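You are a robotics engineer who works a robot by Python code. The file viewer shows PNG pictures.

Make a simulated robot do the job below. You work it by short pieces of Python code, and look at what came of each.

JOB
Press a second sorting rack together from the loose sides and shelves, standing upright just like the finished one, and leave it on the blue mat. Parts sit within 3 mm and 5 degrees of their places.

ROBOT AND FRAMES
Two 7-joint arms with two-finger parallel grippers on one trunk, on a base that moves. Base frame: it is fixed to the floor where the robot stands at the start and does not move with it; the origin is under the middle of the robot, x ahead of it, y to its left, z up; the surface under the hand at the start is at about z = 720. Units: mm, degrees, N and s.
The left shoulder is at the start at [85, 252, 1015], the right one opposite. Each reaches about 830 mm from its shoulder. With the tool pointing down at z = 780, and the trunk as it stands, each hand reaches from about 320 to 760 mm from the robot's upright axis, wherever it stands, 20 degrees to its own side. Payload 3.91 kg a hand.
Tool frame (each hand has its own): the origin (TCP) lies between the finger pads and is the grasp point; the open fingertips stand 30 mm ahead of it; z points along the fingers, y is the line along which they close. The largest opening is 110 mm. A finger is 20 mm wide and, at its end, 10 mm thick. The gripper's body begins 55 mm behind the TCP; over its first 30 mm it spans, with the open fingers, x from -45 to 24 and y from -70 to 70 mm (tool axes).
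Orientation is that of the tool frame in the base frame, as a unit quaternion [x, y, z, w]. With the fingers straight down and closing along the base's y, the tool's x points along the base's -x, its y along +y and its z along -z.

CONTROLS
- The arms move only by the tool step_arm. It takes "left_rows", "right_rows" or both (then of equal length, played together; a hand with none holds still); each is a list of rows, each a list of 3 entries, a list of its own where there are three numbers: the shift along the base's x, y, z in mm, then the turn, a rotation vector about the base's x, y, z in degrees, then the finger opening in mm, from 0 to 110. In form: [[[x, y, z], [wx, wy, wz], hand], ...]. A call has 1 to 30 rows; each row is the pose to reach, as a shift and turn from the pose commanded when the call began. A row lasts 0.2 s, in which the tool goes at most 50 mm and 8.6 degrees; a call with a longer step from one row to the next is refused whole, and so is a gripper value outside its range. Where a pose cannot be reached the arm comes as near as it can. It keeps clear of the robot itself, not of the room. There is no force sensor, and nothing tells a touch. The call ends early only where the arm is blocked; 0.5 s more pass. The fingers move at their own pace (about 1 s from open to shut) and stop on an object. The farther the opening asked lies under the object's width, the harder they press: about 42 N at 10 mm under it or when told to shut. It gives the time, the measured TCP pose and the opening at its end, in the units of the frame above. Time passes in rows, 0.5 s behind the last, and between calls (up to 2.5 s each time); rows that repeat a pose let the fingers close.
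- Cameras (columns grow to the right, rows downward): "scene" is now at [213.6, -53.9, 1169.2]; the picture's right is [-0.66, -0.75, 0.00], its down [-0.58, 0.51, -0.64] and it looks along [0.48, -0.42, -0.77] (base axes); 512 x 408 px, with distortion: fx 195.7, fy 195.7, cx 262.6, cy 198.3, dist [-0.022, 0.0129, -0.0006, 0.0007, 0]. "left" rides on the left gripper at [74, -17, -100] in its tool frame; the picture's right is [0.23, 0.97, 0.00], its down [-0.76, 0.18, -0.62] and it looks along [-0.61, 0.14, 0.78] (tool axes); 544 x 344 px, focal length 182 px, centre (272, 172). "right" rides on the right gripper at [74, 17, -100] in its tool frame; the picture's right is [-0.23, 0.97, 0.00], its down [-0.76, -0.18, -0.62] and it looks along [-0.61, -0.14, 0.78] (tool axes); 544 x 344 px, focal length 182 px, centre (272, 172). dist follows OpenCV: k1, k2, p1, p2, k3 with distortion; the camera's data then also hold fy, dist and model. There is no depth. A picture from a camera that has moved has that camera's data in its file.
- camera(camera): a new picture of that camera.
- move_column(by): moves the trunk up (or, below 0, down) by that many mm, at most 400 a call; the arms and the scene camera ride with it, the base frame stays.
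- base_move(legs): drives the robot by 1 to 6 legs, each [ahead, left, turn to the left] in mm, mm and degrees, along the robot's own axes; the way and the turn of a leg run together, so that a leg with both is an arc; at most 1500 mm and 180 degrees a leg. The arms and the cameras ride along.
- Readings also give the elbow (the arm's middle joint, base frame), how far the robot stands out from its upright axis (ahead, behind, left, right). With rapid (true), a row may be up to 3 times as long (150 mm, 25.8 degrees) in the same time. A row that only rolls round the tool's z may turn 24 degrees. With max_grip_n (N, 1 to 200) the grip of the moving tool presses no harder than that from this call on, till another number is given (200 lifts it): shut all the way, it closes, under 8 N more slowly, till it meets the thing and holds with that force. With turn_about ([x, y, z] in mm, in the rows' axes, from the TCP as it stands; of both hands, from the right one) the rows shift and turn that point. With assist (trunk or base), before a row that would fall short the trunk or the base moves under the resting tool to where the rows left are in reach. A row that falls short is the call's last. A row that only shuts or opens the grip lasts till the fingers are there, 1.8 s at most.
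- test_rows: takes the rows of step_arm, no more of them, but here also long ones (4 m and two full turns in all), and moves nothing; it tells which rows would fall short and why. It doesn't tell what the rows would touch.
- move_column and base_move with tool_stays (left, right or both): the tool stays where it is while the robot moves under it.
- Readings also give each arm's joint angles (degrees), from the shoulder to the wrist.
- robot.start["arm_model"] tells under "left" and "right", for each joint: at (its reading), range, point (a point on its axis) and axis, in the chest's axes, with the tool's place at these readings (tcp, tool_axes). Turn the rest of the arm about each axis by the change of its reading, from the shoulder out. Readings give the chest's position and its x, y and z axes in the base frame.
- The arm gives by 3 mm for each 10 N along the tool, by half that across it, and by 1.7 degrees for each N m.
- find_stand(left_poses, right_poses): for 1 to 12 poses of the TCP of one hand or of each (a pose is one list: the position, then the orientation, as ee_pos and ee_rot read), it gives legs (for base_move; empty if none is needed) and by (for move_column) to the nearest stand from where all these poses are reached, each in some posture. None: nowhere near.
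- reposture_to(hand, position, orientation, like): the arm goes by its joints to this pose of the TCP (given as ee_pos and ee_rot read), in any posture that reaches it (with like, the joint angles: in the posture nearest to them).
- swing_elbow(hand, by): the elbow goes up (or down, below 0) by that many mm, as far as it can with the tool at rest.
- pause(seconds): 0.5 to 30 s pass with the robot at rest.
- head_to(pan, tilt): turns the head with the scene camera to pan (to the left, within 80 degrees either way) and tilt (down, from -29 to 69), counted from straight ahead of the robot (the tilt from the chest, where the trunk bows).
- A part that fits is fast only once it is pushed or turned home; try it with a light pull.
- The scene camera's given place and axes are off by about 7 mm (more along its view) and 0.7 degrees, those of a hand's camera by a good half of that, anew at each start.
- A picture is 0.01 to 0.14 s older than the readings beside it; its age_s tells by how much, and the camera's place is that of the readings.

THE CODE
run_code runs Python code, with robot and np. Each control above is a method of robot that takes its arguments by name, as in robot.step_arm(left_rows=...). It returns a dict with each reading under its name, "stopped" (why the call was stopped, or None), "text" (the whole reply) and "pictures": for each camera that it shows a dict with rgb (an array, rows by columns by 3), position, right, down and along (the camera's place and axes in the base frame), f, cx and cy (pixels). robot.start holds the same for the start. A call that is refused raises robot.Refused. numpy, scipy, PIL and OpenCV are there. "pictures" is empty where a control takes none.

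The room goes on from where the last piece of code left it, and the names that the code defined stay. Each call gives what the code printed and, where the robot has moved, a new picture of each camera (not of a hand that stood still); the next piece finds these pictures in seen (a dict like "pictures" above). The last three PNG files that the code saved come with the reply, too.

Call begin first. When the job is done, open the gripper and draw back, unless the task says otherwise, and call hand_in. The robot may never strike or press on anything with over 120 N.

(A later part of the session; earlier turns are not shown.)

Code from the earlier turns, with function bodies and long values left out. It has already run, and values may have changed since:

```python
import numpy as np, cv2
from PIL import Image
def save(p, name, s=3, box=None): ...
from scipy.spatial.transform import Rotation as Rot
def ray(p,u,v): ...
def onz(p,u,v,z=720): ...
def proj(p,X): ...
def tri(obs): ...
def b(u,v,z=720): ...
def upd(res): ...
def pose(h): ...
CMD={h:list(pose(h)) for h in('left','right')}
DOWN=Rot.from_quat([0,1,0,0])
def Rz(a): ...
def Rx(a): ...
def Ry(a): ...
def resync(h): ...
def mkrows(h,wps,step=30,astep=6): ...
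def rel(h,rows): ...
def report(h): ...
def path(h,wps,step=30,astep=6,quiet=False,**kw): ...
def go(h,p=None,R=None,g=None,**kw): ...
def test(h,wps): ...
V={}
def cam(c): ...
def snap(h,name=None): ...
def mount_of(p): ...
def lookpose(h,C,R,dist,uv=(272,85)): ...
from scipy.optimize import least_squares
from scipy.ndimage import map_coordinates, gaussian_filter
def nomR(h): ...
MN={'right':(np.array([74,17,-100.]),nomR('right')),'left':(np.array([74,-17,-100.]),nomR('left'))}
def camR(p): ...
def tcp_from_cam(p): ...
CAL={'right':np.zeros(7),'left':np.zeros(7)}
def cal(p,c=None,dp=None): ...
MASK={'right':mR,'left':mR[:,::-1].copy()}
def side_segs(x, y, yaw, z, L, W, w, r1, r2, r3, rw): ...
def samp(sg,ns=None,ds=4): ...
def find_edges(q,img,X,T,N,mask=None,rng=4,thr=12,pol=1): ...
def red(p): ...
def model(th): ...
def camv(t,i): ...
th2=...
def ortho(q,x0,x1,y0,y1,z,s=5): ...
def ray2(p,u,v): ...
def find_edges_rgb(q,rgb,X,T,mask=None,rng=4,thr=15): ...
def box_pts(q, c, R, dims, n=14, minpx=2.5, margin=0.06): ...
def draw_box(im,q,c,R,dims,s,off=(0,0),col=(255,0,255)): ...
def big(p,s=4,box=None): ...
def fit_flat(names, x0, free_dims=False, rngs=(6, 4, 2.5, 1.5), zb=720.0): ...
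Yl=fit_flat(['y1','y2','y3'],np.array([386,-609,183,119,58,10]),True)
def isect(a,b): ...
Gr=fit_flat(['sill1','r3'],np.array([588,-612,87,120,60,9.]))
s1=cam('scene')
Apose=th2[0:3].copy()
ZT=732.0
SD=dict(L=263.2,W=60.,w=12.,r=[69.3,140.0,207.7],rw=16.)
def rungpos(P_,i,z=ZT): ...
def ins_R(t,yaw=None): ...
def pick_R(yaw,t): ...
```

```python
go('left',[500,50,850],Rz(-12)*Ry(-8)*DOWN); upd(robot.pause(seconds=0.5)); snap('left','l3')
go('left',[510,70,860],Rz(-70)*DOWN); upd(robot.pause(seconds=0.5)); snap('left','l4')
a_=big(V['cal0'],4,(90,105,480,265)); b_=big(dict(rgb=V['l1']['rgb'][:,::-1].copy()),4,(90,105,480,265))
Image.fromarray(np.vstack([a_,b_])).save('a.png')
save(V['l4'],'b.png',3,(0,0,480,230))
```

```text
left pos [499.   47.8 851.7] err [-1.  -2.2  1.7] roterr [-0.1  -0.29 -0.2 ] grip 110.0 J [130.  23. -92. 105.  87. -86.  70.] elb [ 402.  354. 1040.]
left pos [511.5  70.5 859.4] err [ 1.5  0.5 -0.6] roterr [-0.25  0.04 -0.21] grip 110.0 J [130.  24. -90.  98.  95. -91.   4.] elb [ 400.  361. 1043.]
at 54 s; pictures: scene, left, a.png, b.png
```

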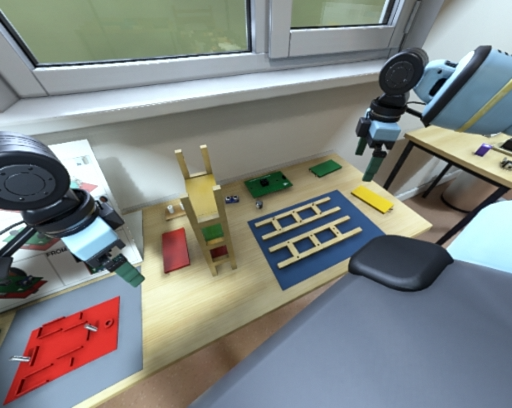

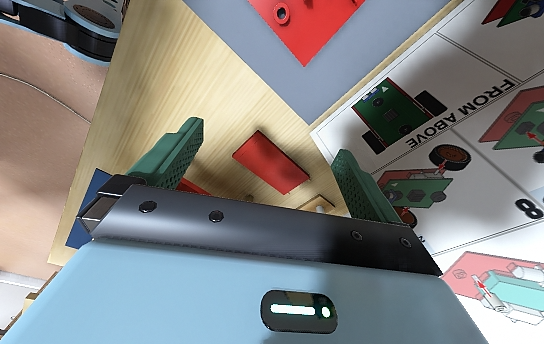

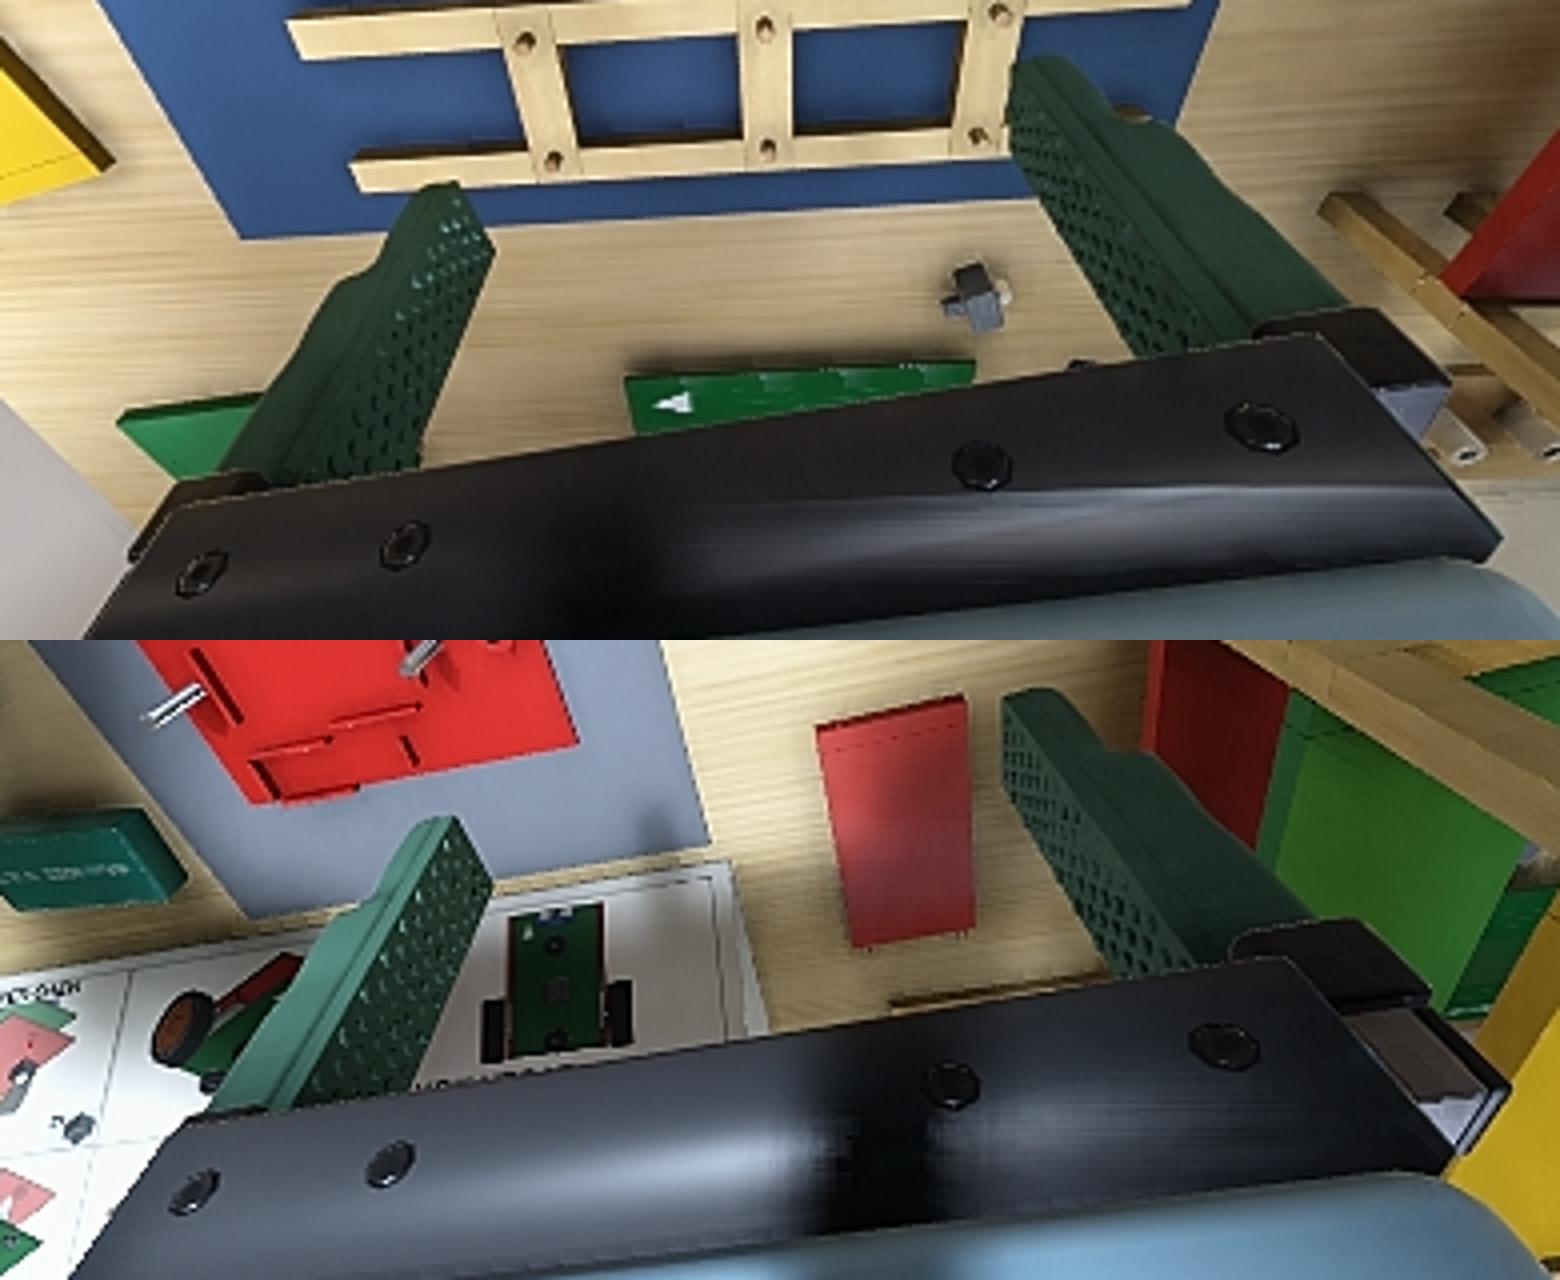

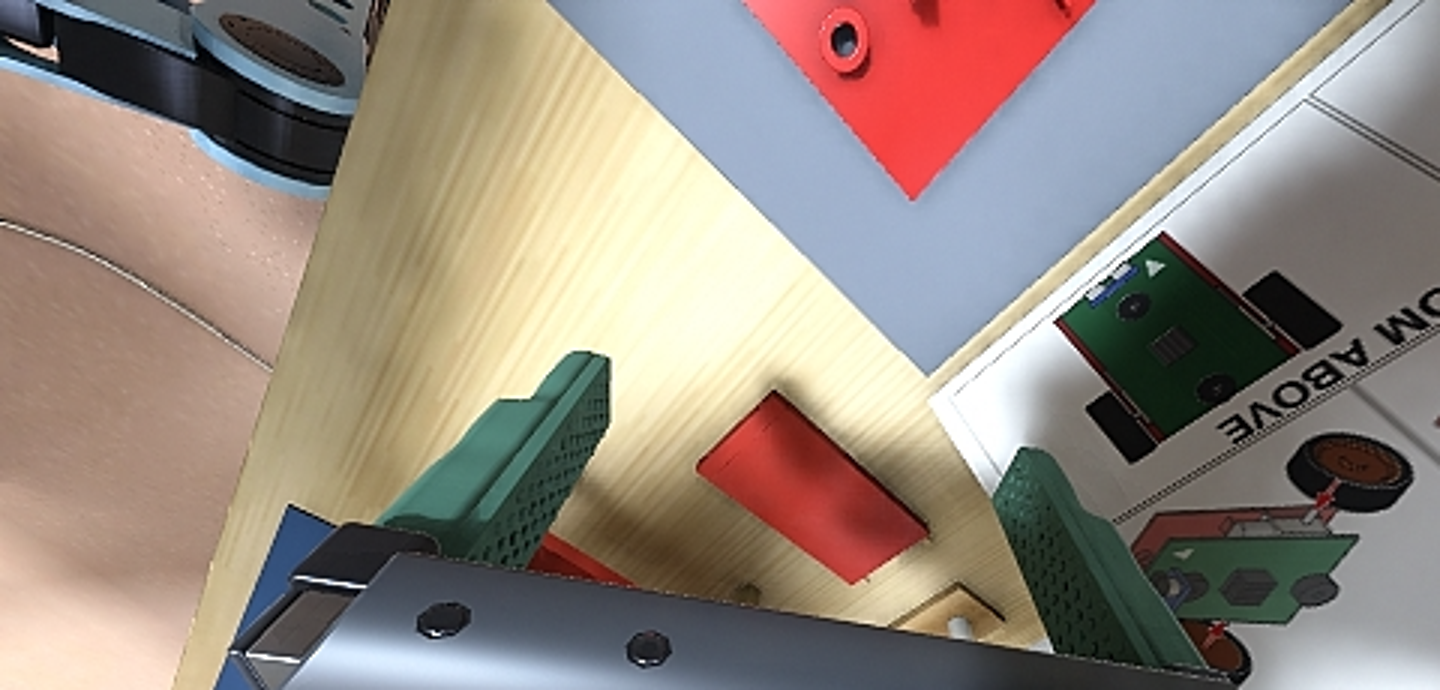

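```python
def toolcam(h,c=None):
    t,Rm=MN[h]; M=Rm.as_matrix()
    return cal(dict(position=t,right=M[:,0],down=M[:,1],along=M[:,2],f=181.7,cx=272.,cy=172.,hand=h),c)
fr=np.array([(202,573),(1262,427),(405,545),(982,465),(457,182),(1011,66),(495,250),(1010,152)])/4+[90,105]
fl=np.array([(194,551),(1224,406),(390,524),(950,446),(455,177),(1003,58),(493,244),(1003,146)])/4+[90,105]; fl[:,0]=544-fl[:,0]
qr=toolcam('right'); X3=[]
for i in range(0,8,2):
    s_=least_squares(lambda x:(proj(qr,[[x[0],-x[1],x[2]],x])-fr[i:i+2]).ravel(),[20,40,-20.]); print(s_.x,s_.fun); X3+=[[s_.x[0],-s_.x[1],s_.x[2]],s_.x]
X3=np.array(X3); res_r=proj(qr,X3)-fr; res_r[:,0]*=-1
XL=X3*[1,-1,1]
s_=least_squares(lambda c:np.concatenate([(proj(toolcam('left',np.r_[c,0]),XL)-fl-res_r).ravel(),c[3:]*0.3]),np.zeros(6)); print(s_.x,s_.fun)
CAL['left']=np.r_[s_.x,0]
mL=np.zeros((344,544),np.uint8)
cv2.fillPoly(mL,[np.array([(0,344),(0,320),(85,240),(72,215),(95,185),(108,170),(125,168),(160,130),(175,128),(188,113),(207,115),(208,142),(185,188),(345,205),(326,165),(338,145),(352,147),(378,172),(405,212),(420,222),(448,272),(500,344)])],1)
MASK['left']=mL
for ns_ in(['l1'],['l3'],['l4'],['l1','l3','l4','l2']):
    Rd=fit_flat(ns_,np.array([565,-16,-12.5,120,60,9.]))
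q=cal(V['l1'])
print('rack corners',onz(q,540/3,226/3),onz(q,543/3,252/3),onz(q,403/3,191/3),onz(q,433/3,197/3))
q=cal(V['l2']); print(onz(q,434/3,245/3),onz(q,398/3,235/3),onz(q,243/3,194/3))
save(V['l3'],'a.png',3,(0,0,480,230))
```

```text
[ 25.43  44.18 -65.39] [ 0.03  0.18 -0.02 -0.15]
[ 25.53  24.2  -65.42] [ 0.    0.03 -0.   -0.03]
[12.51 53.24 23.55] [ 0.04  0.17 -0.03 -0.15]
[-5.41 53.36 23.98] [ 0.07  0.38 -0.07 -0.34]
[ 0.53 -1.36 -0.99 -0.26  0.4  -0.19] [-0.11  0.07 -0.15  0.23  0.12 -0.03  0.09 -0.28  0.01 -0.09  0.17  0.25 -0.08  0.03  0.02 -0.22 -0.08  0.12 -0.06]
fit [568.62 -15.93 -12.04 120.    60.     9.   719.34] med 0.1 [33]
fit [568.6  -15.53 -11.88 120.    60.     9.   719.55] med 0.1 [55]
fit [569.09 -15.69 -11.22 120.    60.     9.   719.61] med 0.08 [36]
fit [568.68 -15.6  -11.82 120.    60.     9.   719.54] med 0.1 [32, 52, 36, 22]
rack corners [442.12 -68.5  720.  ] [453.32 -70.29 720.  ] [ 429.62 -125.67  720.  ] [ 431.62 -113.23  720.  ]
[444.62 -67.22 720.  ] [441.72 -78.54 720.  ] [ 430.54 -125.04  720.  ]
at 54 s; pictures: a.png
```

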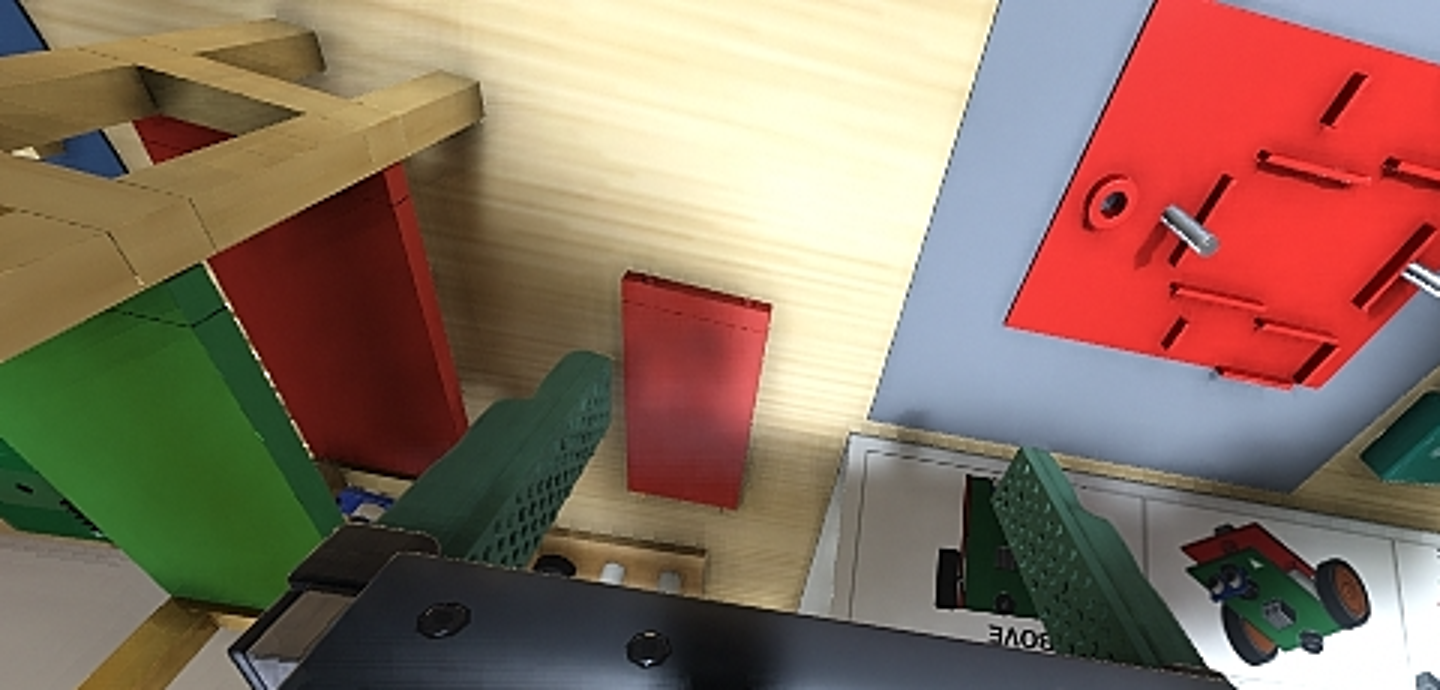

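```python
def onplane(p,u,v,n,d0):
    d=ray(p,u,v); o=np.array(p['position']); n=np.array(n,float); return o+d*(d0-o@n)/(d@n)
for uv in((343,95),(720,75),(380,192),(716,172),(366,205),(745,195),(420,20)):
    print(uv,onplane(s1,uv[0]/2.5,uv[1]/2.5,[1,0,0],403)-[431,-19.2,1044.6])
for uv in((1320,335),(1502,538),(1490,565)): print(onplane(qr,uv[0]/4+90,uv[1]/4+105,[1,0,0],25.4))
print(onplane(qr,544,330,[1,0,0],27),onplane(qr,66,344,[1,0,0],27))
aR=Rz(Rd[2]).apply([1,0,0])
RL=Rz(Rd[2])*Ry(-10)*DOWN
tipL=np.array([Rd[0],Rd[1],723.])-aR*42
pL=tipL-30*RL.apply([0,0,1]); print(pL)
test('left',[(pL+[-20,50,60],RL),(pL+[0,0,40],RL),(pL,RL)])
```

```text
(343, 95) [-28.    56.59  96.35]
(720, 75) [-28.   -42.89  97.5 ]
(380, 192) [-28.    56.76  74.29]
(716, 172) [-28.   -44.01  74.01]
(366, 205) [-28.    62.    71.17]
(745, 195) [-28.   -54.47  66.91]
(420, 20) [-28.    32.77 109.64]
[ 25.4   52.56 -57.81]
[ 25.4   52.35 -75.4 ]
[ 25.4   50.59 -76.91]
[ 27.    50.63 -92.45] [ 27.   -48.03 -90.57]
[522.47  -5.93 752.54]
every row is in reach
at 54 s; pictures: scene
```

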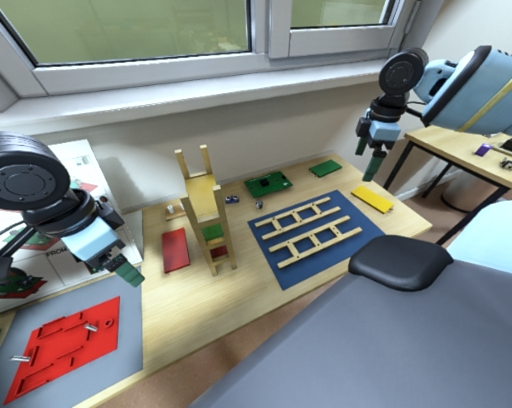

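```python
RL=Rz(Rd[2])*DOWN
pL=np.array([Rd[0],Rd[1],751.5])-aR*42
wR=Rz(Rd[2]).apply([0,1,0])
path('left',[([490,60,830],RL,78),(pL+wR*35+[0,0,45],RL,78)])
go('left',pL+[0,0,25],RL,78,step=15); upd(robot.pause(seconds=0.5)); snap('left','l5'); report('left')
print(tcp_from_cam(V['l5'])[0]-CMD['left'][0])
x_=fit_flat(['l5'],np.r_[Rd[:6]]); 
save(V['l5'],'a.png',3,(0,0,480,230))
```

```text
left pos [533.7  27.2 795.4] err [-1.04 -0.06 -1.1 ] roterr [ 0.23 -0.02  0.11] grip 77.9 J [125.  15. -95.  88.  90. -85.  61.] elb [ 413.  311. 1013.]
left pos [528.1  -6.6 775. ] err [ 0.53  0.4  -1.5 ] roterr [ 0.22 -0.14  0.11] grip 77.9 J [123.  10. -96.  84.  89. -83.  63.] elb [ 417.  277. 1002.]
left pos [527.6  -6.7 775.3] err [ 0.03  0.3  -1.2 ] roterr [ 0.1  -0.13  0.11] grip 77.9 J [123.  10. -96.  84.  89. -83.  63.] elb [ 418.  280. 1000.]
[ 1.66  0.58 -0.46]
fit [565.   -11.91 -23.47 120.    60.     9.   720.  ] med 0.0 [5]
at 59 s; pictures: scene, left, a.png
```

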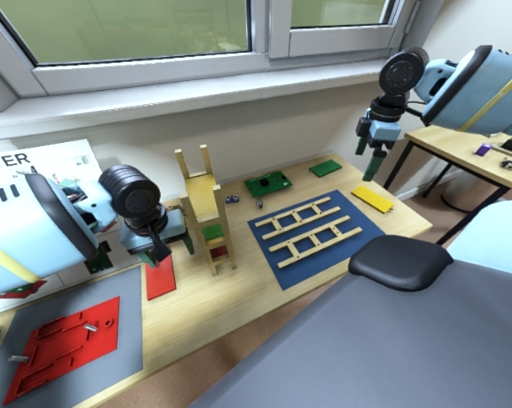

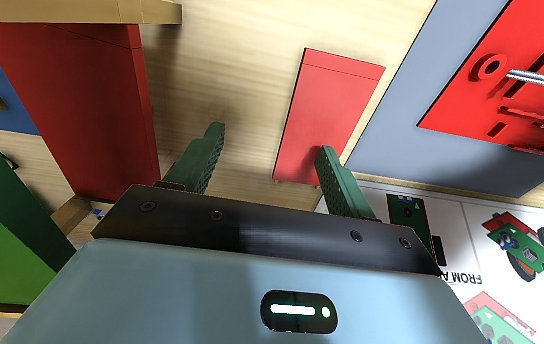

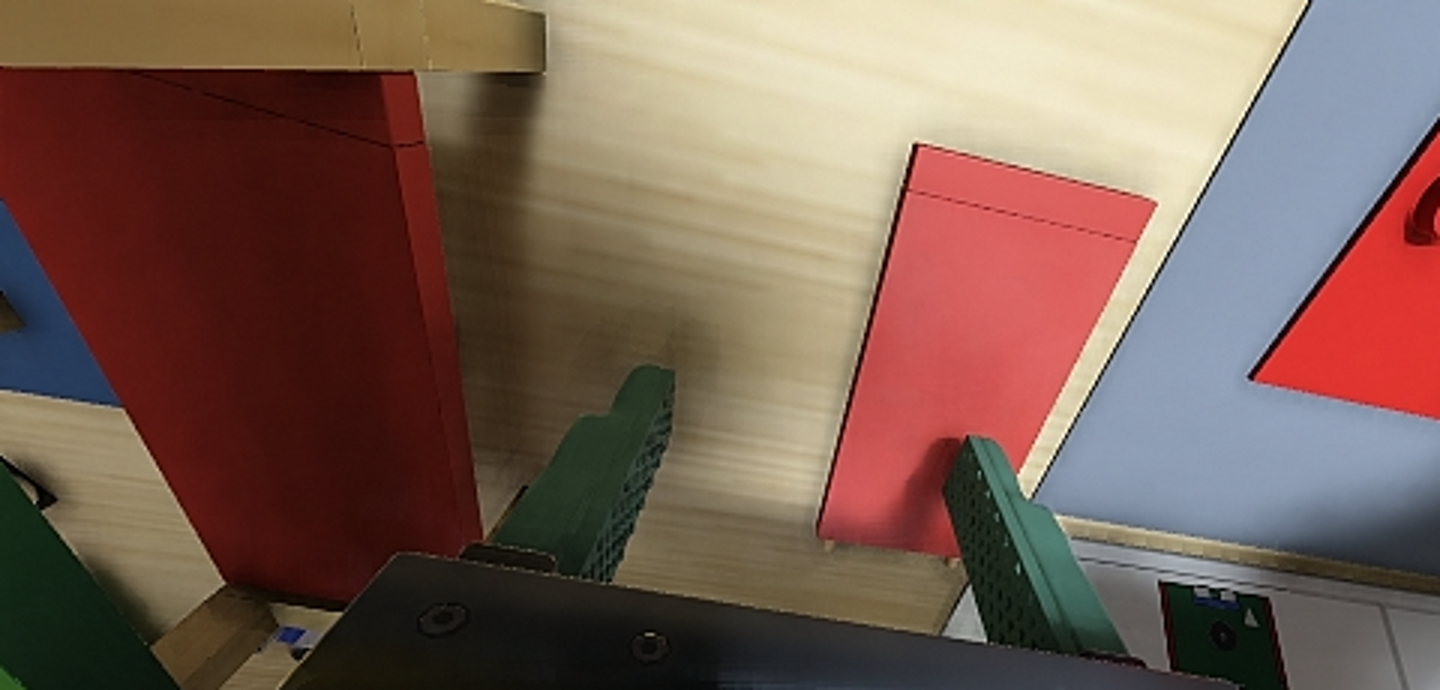

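```python
q=cal(V['l5'])
cs=np.array([onz(q,u/3,v/3,729) for u,v in((918,143),(1157,202),(822,537))]); print(cs)
c0=(cs[1]+cs[2])/2; d_=cs[2]-cs[0]
Rd=fit_flat(['l5'],np.array([c0[0],c0[1],np.degrees(np.arctan2(d_[1],d_[0])),120,60,9.]))
upd(robot.pause(seconds=2)); snap('left','l6'); Rd=fit_flat(['l6'],Rd[:6])
aR=Rz(Rd[2]).apply([1,0,0]); RL=Rz(Rd[2])*DOWN; pL=np.array([Rd[0],Rd[1],751.5])-aR*42
go('left',pL+[0,0,25],RL,80,step=15); upd(robot.pause(seconds=0.5)); snap('left','l7'); x_=fit_flat(['l7'],Rd[:6]); print(pL)
save(V['l7'],'a.png',3,(0,0,480,230))
```

```text
[[463.44  14.63 729.  ]
 [473.32  73.32 729.  ]
 [581.5   -2.53 729.  ]]
fit [527.76  34.61  -9.31 120.    60.     9.   719.97] med 0.04 [31]
fit [527.73  34.67  -9.5  120.    60.     9.   719.92] med 0.06 [31]
left pos [485.9  42.9 774. ] err [-0.41  1.29 -2.5 ] roterr [-0.13 -0.22 -0.37] grip 80.0 J [124.  20. -97. 101.  88. -82.  71.] elb [ 406.  339. 1004.]
fit [528.53  34.09  -9.32 120.    60.     9.   720.03] med 0.12 [54]
[486.31  41.61 751.5 ]
at 62 s; pictures: scene, left, a.png
```

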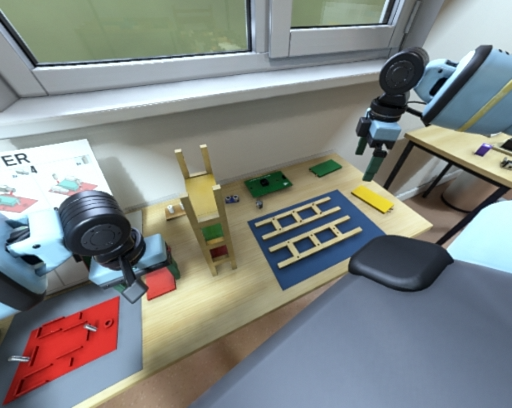

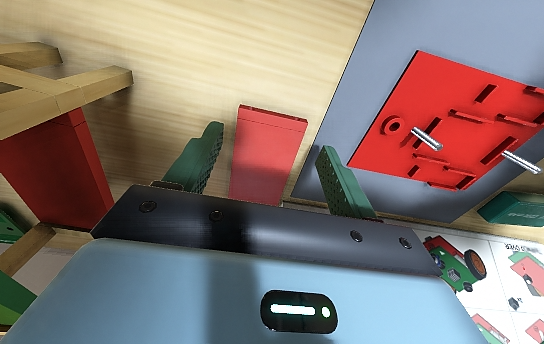

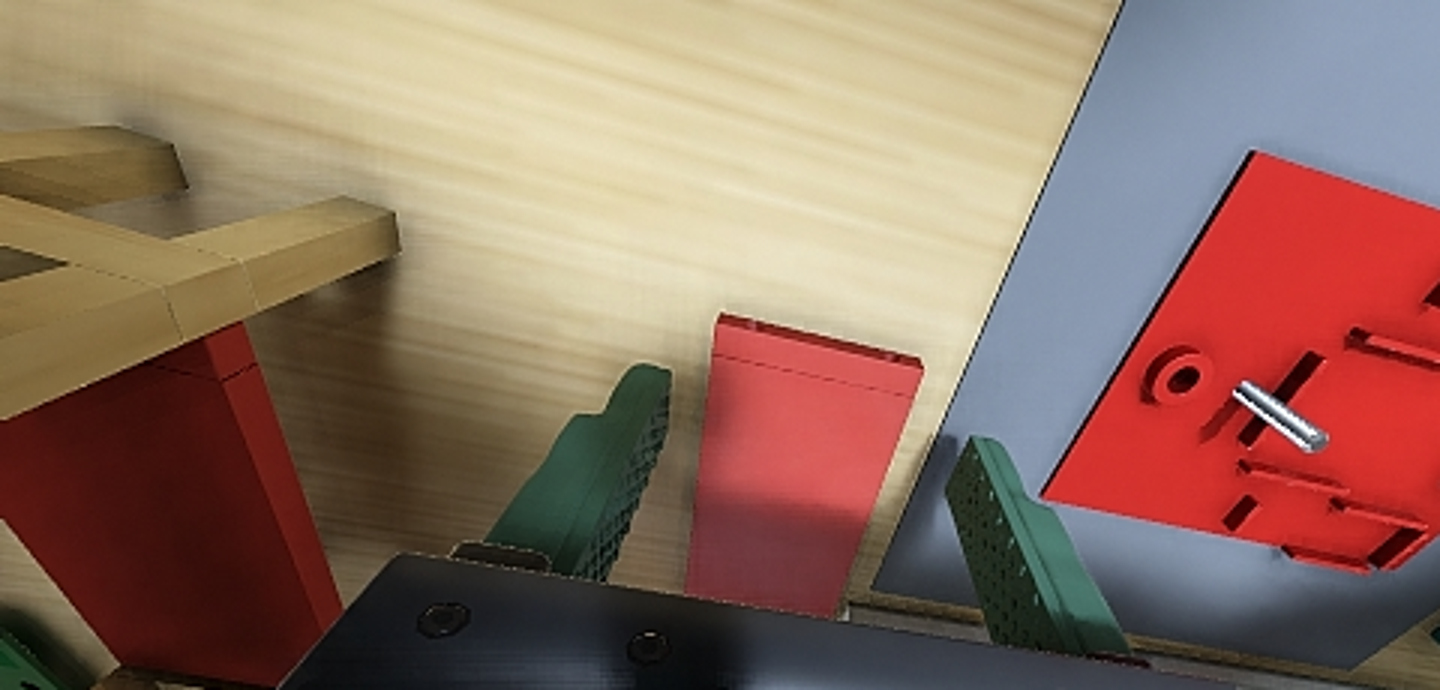

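```python
go('left',pL+[0,0,12],RL,72,step=8,quiet=True)
go('left',pL+[0,0,1.0],RL,72,step=6); snap('left','l8'); print(tcp_from_cam(V['l8'])[0])
go('left',None,None,45); snap('left','l9')
go('left',pL+[-10,0,60],RL,step=15); snap('left','l10')
save(V['l9'],'a.png',4,(150,60,400,230)); save(V['l10'],'b.png',4,(150,60,400,230))
```

```text
left pos [487.2  41.7 753.5] err [0.89 0.09 1.  ] roterr [-0.25 -0.21  0.1 ] grip 72.1 J [122.  20. -98. 100.  85. -81.  71.] elb [408. 335. 992.]
[487.26  41.65 753.38]
left pos [487.1  41.8 753.5] err [0.79 0.19 1.  ] roterr [-0.13 -0.22  0.1 ] grip 59.1 J [122.  20. -98. 100.  85. -81.  71.] elb [408. 335. 992.]
left pos [476.7  41.5 810.6] err [ 0.39 -0.11 -0.9 ] roterr [-0.25 -0.21  0.1 ] grip 59.1 J [127.  21. -95. 104.  91. -86.  73.] elb [ 404.  340. 1024.]
at 66 s; pictures: scene, left, a.png, b.png
```

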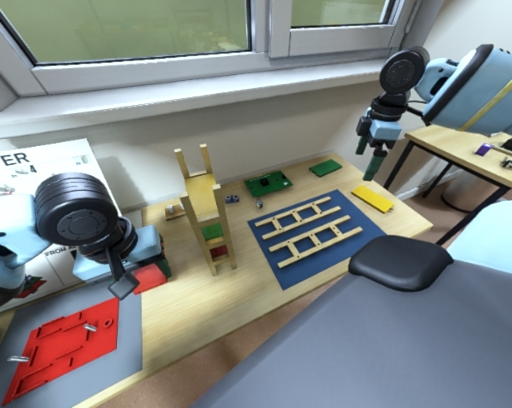

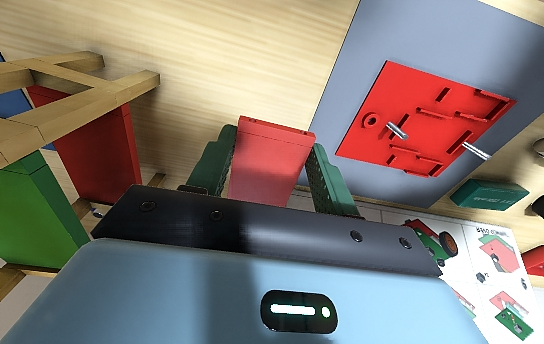

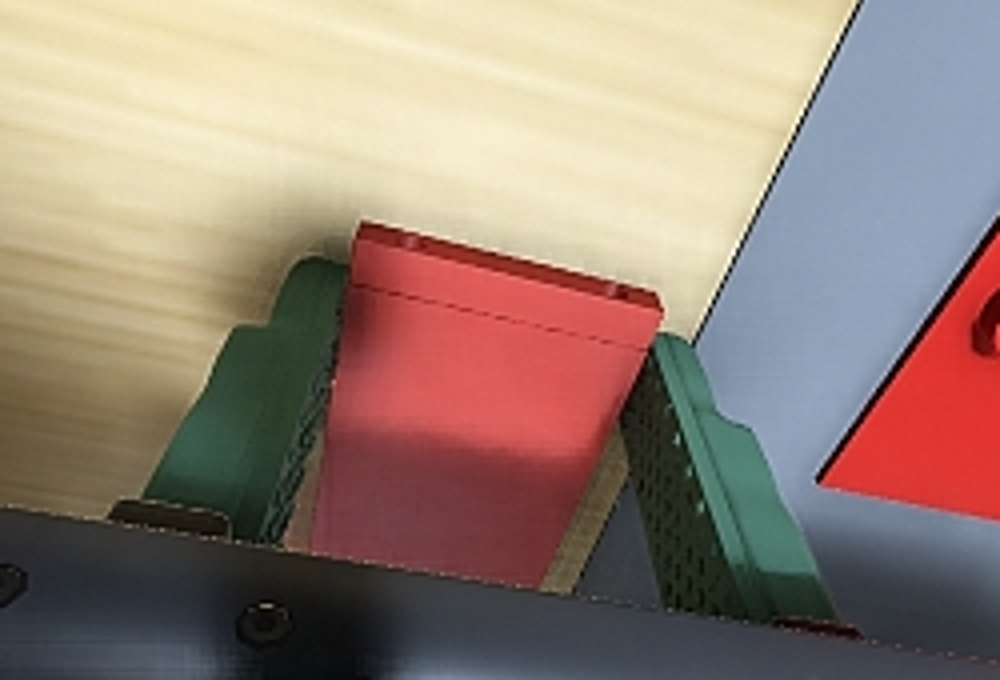

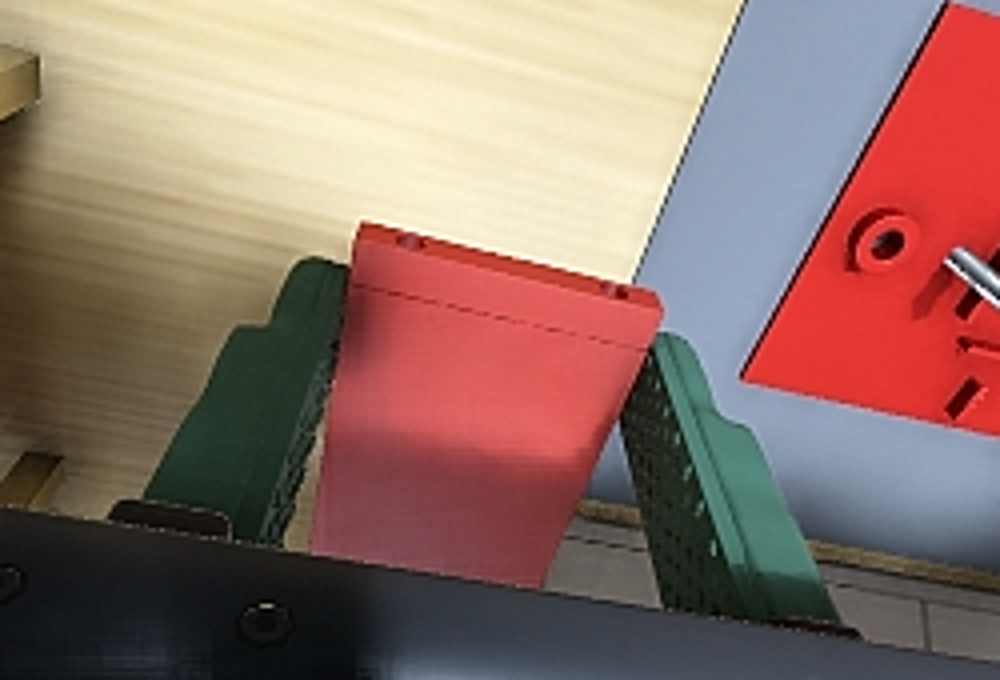

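```python
def Rxz(x,z):
    x=np.array(x,float);z=np.array(z,float); return Rot.from_matrix(np.stack([x,np.cross(z,x),z],1))
T_=32
def ho(c,phi,t=T_,psi=0,deep=14,ga=-5):
    a=Rz(psi).apply([np.cos(np.radians(phi)),0,-np.sin(np.radians(phi))]); n=Rz(psi).apply([0,1.,0]); ct,st=np.cos(np.radians(t)),np.sin(np.radians(t))
    Rl=Rxz(-a,-n); pl=np.array(c)-41.2*a+29*n
    Rr=Rxz(-st*n+ct*a,ct*n+st*a); pr=np.array(c)+ga*a-deep*Rr.apply([0,0,1])
    return (pl,Rl),(pr,Rr)
for c in([420,-60,1110],[400,-120,1110]):
  for phi in(0,45,80):
    L_,R_=ho(c,phi); print(c,phi)
    test('left',[([430,60,1080],RL),L_]); test('right',[([400,-400,1080],R_[1]),R_])
```

```text
[420, -60, 1110] 0
left hand would fall short: row 2 (row 2: the arm would meet the robot's body; short by 67.0 mm and 55.0 degrees; another posture of the arm reaches the last pose; with assist the robot looks for a place from which the rows are in reach)
right hand would fall short: row 2 (row 2: joint 4 at its end (1 is at the shoulder); short by 117.0 mm and 0.0 degrees; the last pose is in reach with the trunk moved by -50.0 mm; with assist the robot looks for a place from which the rows are in reach)
[420, -60, 1110] 45
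every row is in reach
every row is in reach
[420, -60, 1110] 80
every row is in reach
every row is in reach
[400, -120, 1110] 0
every row is in reach
right hand would fall short: row 2 (row 2: joint 4 at its end (1 is at the shoulder); short by 85.0 mm and 0.0 degrees; the last pose is in reach with the trunk moved by -100.0 mm; with assist the robot looks for a place from which the rows are in reach)
[400, -120, 1110] 45
left hand would fall short: row 2 (row 2: the arm would meet the robot's body; short by 110.0 mm and 65.0 degrees; another posture of the arm reaches the last pose; with assist the robot looks for a place from which the rows are in reach)
every row is in reach
[400, -120, 1110] 80
every row is in reach
every row is in reach
at 66 s; pictures: scene
```

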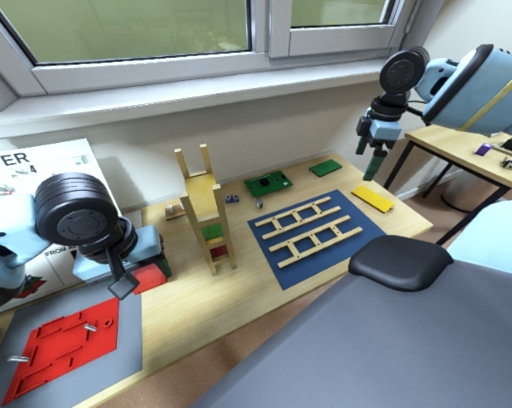

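```python
cH=np.array([420,-60,1110.]); L_,R_=ho(cH,80)
go('left',[440,70,1060],RL,step=35)
res=go('left',L_[0]+[0,60,0],L_[1],step=30,astep=6)
if not res['stopped']:
    go('left',L_[0],L_[1])
    zr=R_[1].apply([0,0,1])
    go('right',[420,-400,1080],R_[1],90)
    go('right',R_[0]-zr*75,R_[1],90)
    upd(robot.pause(seconds=0.5)); snap('right','h1'); snap('left','h1l'); save(V['h1'],'a.png',3,(100,0,460,230))
```

```text
left pos [ 440.2   69.8 1060. ] err [ 0.2 -0.2  0. ] roterr [-0.13 -0.22  0.1 ] grip 59.1 J [ 149.   23.  -78.   99.  116. -106.   73.] elb [ 375.  355. 1154.]
left pos [ 412.6   30.1 1149.5] err [-0.25  1.1  -1.07] roterr [ 0.1  -0.1   0.12] grip 59.1 J [127.  50. -66. 124. 140. -24. 139.] elb [ 315.  492. 1035.]
left pos [ 414.7  -30.1 1146.8] err [ 1.85  0.9  -3.77] roterr [ 0.04 -0.15  0.18] grip 59.1 J [134.  41. -75. 121. 133. -16. 145.] elb [ 350.  450. 1068.]
right pos [ 420.8 -400.8 1081.3] err [ 0.8 -0.8  1.3] roterr [ 0.05 -0.18  0.3 ] grip 90.1 J [ 14.  95.  46.  96. 153. -90. -73.] elb [ 123. -582. 1054.]
right pos [ 407.1 -135.  1160.5] err [-3.84  0.48 -0.87] roterr [-0.11 -0.06  0.07] grip 90.1 J [ -1. 120.  70. 116. 156. -53. -47.] elb [ 206. -525. 1169.]
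at 79 s; pictures: scene, right, left, a.png
```

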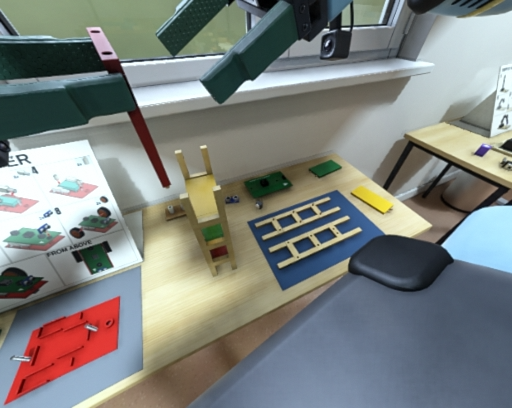

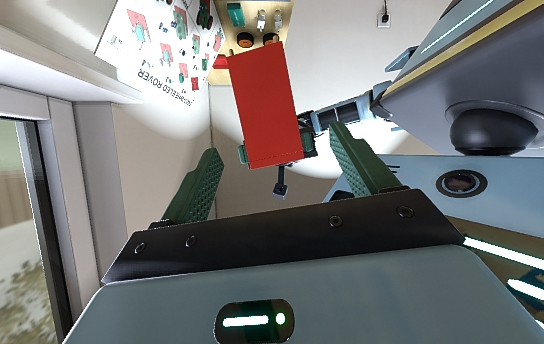

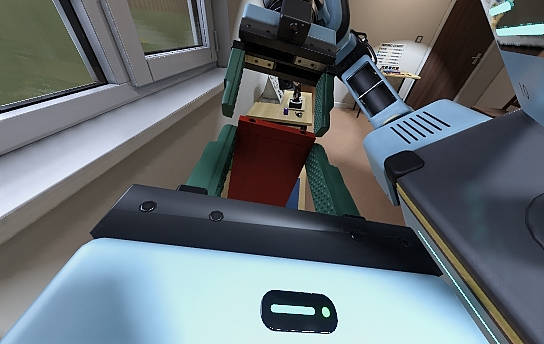

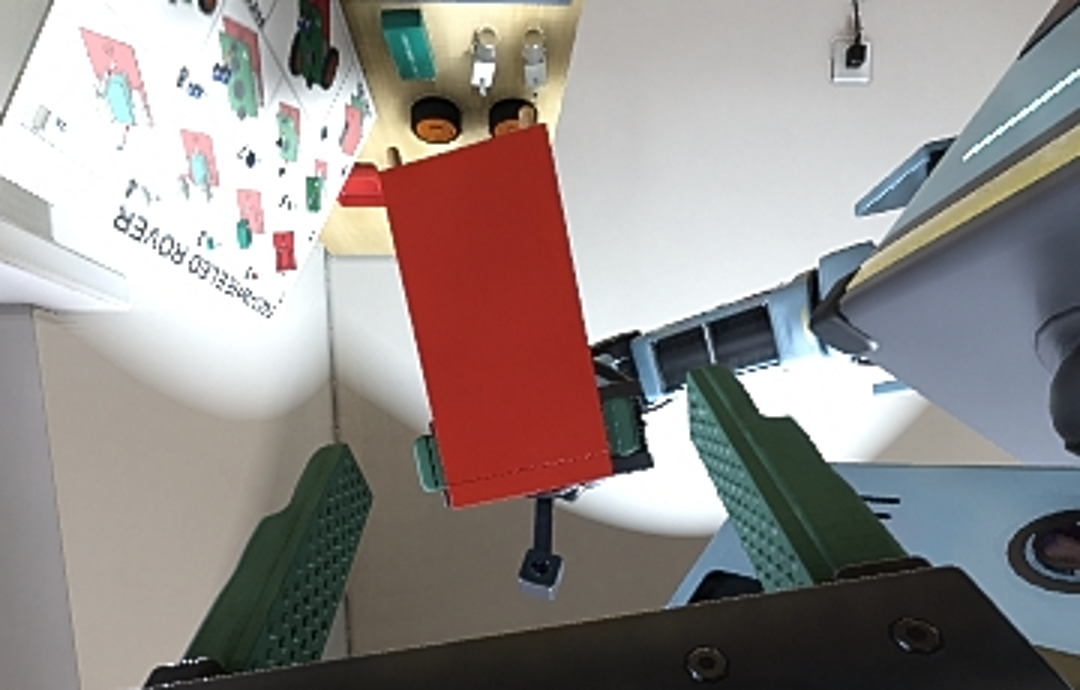

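```python
SH=np.array([120,60,8.4])
def gmask(h,g):
    q=toolcam(h); m=np.zeros((344,544),np.uint8)
    body=[(0,344),(55,344),(100,275),(118,230),(135,220),(400,183),(445,182),(470,240),(544,330),(544,344)] if h=='right' else [(0,344),(0,320),(85,240),(72,215),(95,185),(108,172),(140,180),(420,220),(448,272),(500,344)]
    cv2.fillPoly(m,[np.array(body)],1)
    for s in(-1,1):
        pts=[[x,s*(g/2+dy),30] for x in(-10.5,10.5) for dy in(0,10)]+[[x,s*(g/2+dy),z] for x in(-12,13) for dy in(0,19) for z in(5,-58)]
        cv2.fillConvexPoly(m,cv2.convexHull(proj(q,pts).astype(np.int32)),1)
    return cv2.dilate(m,np.ones((3,3),np.uint8))
def intool(p):
    q=toolcam(p['hand']); q['rgb']=p['rgb']; return q
def fit_box6(q,c,R,dims,mask,rngs=(6,4,2.5,1.5),pri=(0.02,0.02),filt=None,n=24,verbose=True,minpx=2.5):
    x=np.zeros(6); c0,R0=np.array(c,float),R
    bx=lambda x:(c0+x[:3],Rot.from_rotvec(np.radians(x[3:]))*R0)
    for rng in rngs:
        c,R=bx(x); U,T=box_pts(q,c,R,dims,n,minpx)
        if filt: k=filt(U*dims); U,T=U[k],T[k]
        ok,e,nn=find_edges_rgb(q,q['rgb'],c+R.apply(U*dims),R.apply(T),mask,rng); U,e,nn=U[ok],e[ok],nn[ok]
        def f(x):
            c,R=bx(x); return np.concatenate([((proj(q,c+R.apply(U*dims))-e)*nn).sum(1),x[:3]*pri[0],x[3:]*pri[1]])
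        sol=least_squares(f,x,loss='soft_l1',f_scale=0.3); x=sol.x
    if verbose: print('box6 d',x,'med',np.median(np.abs(sol.fun[:-6])).round(2),len(U))
    return bx(x)
def Ran(a,n):
    a=np.array(a,float);n=np.array(n,float); return Rot.from_matrix(np.stack([a,np.cross(n,a),n],1))
ct,st=np.cos(np.radians(T_)),np.sin(np.radians(T_))
RS_t=Ran([ct,0,st],[st,0,-ct])   # wanted shelf frame in the right tool frame
cS_t=np.array([0,0,14.])+5*RS_t.apply([1,0,0])
q=intool(V['h1'])
c,R=fit_box6(q,cS_t+[0,0,75],RS_t,SH,gmask('right',90),rngs=(8,6,4,2.5,1.5))
im=big(V['h1'],4,(180,20,380,200)); draw_box(im,q,c,R,SH,4,(180,20),(0,255,0)); Image.fromarray(im).save('a.png')
```

```text
box6 d [  4.26  -7.33   2.66 -15.07   4.07  -7.87] med 0.32 74
at 79 s; pictures: a.png
```

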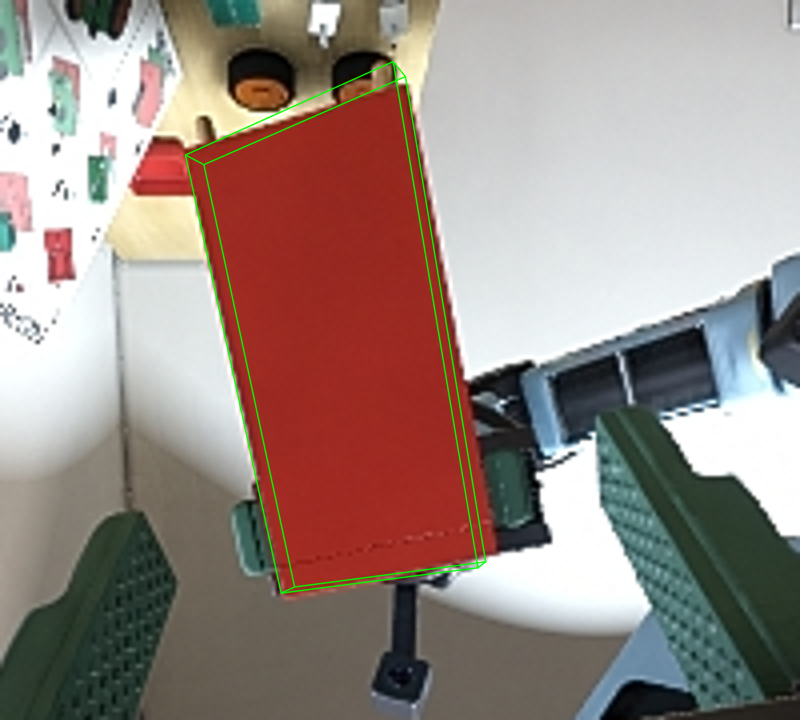

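```python
def pnp(q,pts3,uv,c,R):
    f=lambda x:(proj(q,c+x[:3]+(Rot.from_rotvec(np.radians(x[3:]))*R).apply(pts3))-uv).ravel()
    s_=least_squares(lambda x:np.r_[f(x),x[3:]*0.01],np.zeros(6)); print('pnp',s_.x,np.abs(s_.fun).max())
    return c+s_.x[:3],Rot.from_rotvec(np.radians(s_.x[3:]))*R
def score(rgb,col):
    r,g,b_=[rgb[...,i].astype(float) for i in range(3)]; s=r+g+b_+30
    return {'red':(r-np.maximum(g,b_))/s,'green':(g-np.maximum(r,b_))/s,'yellow':(np.minimum(r,g)-b_)/s}[col]*300
def sil_pts(q,c,R,dims,n=24):
    dims=np.array(dims,float); cl=R.inv().apply(q['position']-c); U=[];T=[];N=[]
    vis=lambda ax,s: s*cl[ax]>dims[ax]/2
    for ax in range(2):
        a1,a2=[k for k in range(3) if k!=ax]
        for s1 in(-1,1):
            for s2 in(-1,1):
                if vis(a1,s1)==vis(a2,s2): continue
                u=np.zeros((n,3)); u[:,ax]=np.linspace(-.46,.46,n); u[:,a1]=s1/2; u[:,a2]=s2/2
                t=np.zeros(3); t[ax]=1; nn=np.zeros(3); nn[a1]=s1; nn[a2]=s2
                if vis(a1,s1): nn[a1]=0
                else: nn[a2]=0
                U.append(u); T.append(np.tile(t,(n,1))); N.append(np.tile(nn,(n,1)))
    return np.vstack(U),np.vstack(T),np.vstack(N)
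def fit_sil(q,c,R,col,mask,dims=SH,rngs=(10,5,3,2),pri=(0.02,0.05),filt=None):
    img=gaussian_filter(score(q['rgb'],col),0.6); x=np.zeros(6); c0,R0=np.array(c,float),R
    bx=lambda x:(c0+x[:3],Rot.from_rotvec(np.radians(x[3:]))*R0)
    for rng in rngs:
        c,R=bx(x); U,T,N=sil_pts(q,c,R,dims)
        if filt: k=filt(U*dims); U,T,N=U[k],T[k],N[k]
        ok,e,nn=find_edges(q,img,c+R.apply(U*dims),R.apply(T),R.apply(N),mask,rng,8); U,e,nn=U[ok],e[ok],nn[ok]
        def f(x):
            c,R=bx(x); return np.concatenate([((proj(q,c+R.apply(U*dims))-e)*nn).sum(1),x[:3]*pri[0],x[3:]*pri[1]])
        sol=least_squares(f,x,loss='soft_l1',f_scale=0.3); x=sol.x
    print('sil d',x,'med',np.median(np.abs(sol.fun[:-6])).round(2),len(U)); return bx(x)
uv=np.array([(383,173),(545,123),(612,474),(454,508)])/3+[100,0]
print(proj(q,cS_t+[0,0,75]+RS_t.apply([[60,30,4.2],[60,-30,4.2],[-60,-30,4.2],[-60,30,4.2]])),uv)
c,R=pnp(q,np.array([[60,30,4.2],[60,-30,4.2],[-60,-30,4.2],[-60,30,4.2]]),uv,cS_t+[0,0,75],RS_t)
c,R=fit_sil(q,c,R,'red',gmask('right',90),rngs=(2,2))
c,R=fit_box6(q,c,R,SH,gmask('right',90),rngs=(1.5,1.2))
print(c-cS_t,np.degrees((R*RS_t.inv()).as_rotvec()))
im=big(V['h1'],4,(180,20,380,200)); draw_box(im,q,c,R,SH,4,(180,20),(0,255,0)); Image.fromarray(im).save('a.png')
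```

```text
[[231.89  60.57]
 [289.09  44.6 ]
 [309.99 163.41]
 [255.52 173.51]] [[227.67  57.67]
 [281.67  41.  ]
 [304.   158.  ]
 [251.33 169.33]]
pnp [ 3.47 -5.15  6.08 -1.28 -0.2  -1.35] 0.7064201538516102
sil d [ 0.93  0.09 -2.24  1.54 -0.81  0.48] med 0.21 96
box6 d [-0.13 -0.17 -0.16 -0.45  0.73  0.19] med 0.11 93
[ 4.26 -5.22 78.68] [-0.17 -0.26 -0.7 ]
at 79 s; pictures: a.png
```

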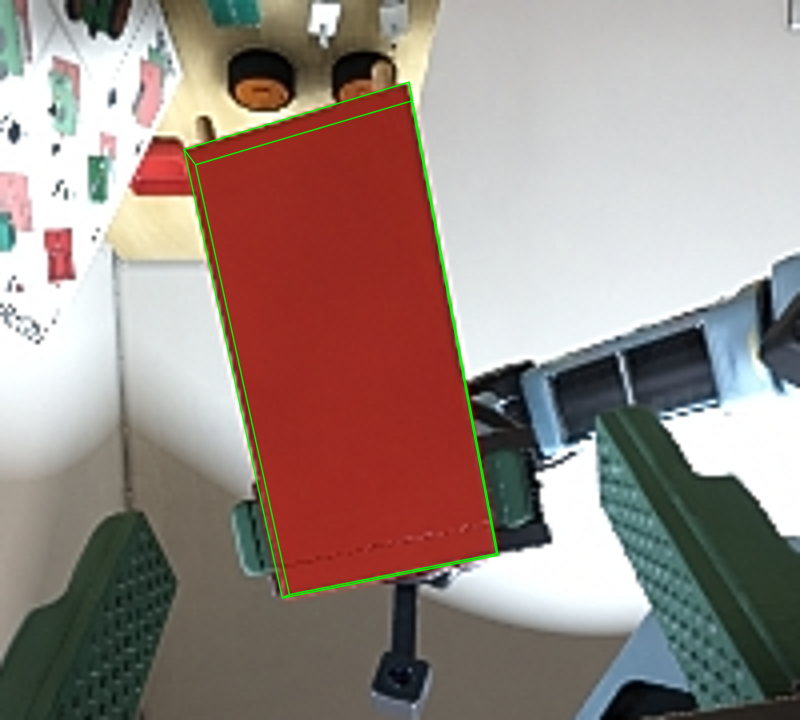

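```python
def tmove(h,d,g=None,**kw):
    p,R=CMD[h]; return go(h,p+R.apply(d),R,g,**kw)
tmove('right',(c-cS_t)-[0,0,35],80,step=15)
upd(robot.pause(seconds=0.5)); q=intool(snap('right','h2'))
c,R=fit_sil(q,cS_t+[0,0,35],RS_t,'red',gmask('right',80),rngs=(6,3,2)); c,R=fit_box6(q,c,R,SH,gmask('right',80),rngs=(1.5,1.2)); print(c-cS_t)
tmove('right',(c-cS_t),76,step=10)
upd(robot.pause(seconds=0.5)); q=intool(snap('right','h3'))
c,R=fit_sil(q,cS_t,RS_t,'red',gmask('right',76),rngs=(6,3,2)); c,R=fit_box6(q,c,R,SH,gmask('right',76),rngs=(1.5,1.2)); print(c-cS_t,np.degrees((R*RS_t.inv()).as_rotvec()))
im=big(V['h3'],4,(160,0,400,220)); draw_box(im,q,c,R,SH,4,(160,0),(0,255,0)); Image.fromarray(im).save('a.png')
```

```text
right pos [ 417.2 -101.6 1137.4] err [-3.53 -0.91  1.48] roterr [-0.12 -0.14  0.21] grip 80.0 J [ -7. 124.  74. 118. 152. -47. -44.] elb [ 234. -511. 1166.]
sil d [-1.17  0.33  1.82  0.87 -0.92 -0.45] med 0.18 94
box6 d [ 0.23 -0.08 -0.24 -0.02 -0.    0.1 ] med 0.11 96
[-0.95  0.25 36.58]
right pos [ 422.7  -68.6 1118.4] err [-1.02  0.56  0.82] roterr [-0.12 -0.14  0.21] grip 76.1 J [-11. 128.  76. 118. 148. -42. -41.] elb [ 254. -497. 1169.]
sil d [ 0.72  1.89  0.54  1.17 -1.3  -0.4 ] med 0.08 63
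box6 d [-0.15 -0.13 -0.61 -0.87  1.02 -0.17] med 0.09 64
[ 0.57  1.76 -0.07] [ 0.3  -0.29 -0.57]
at 83 s; pictures: scene, right, a.png
```

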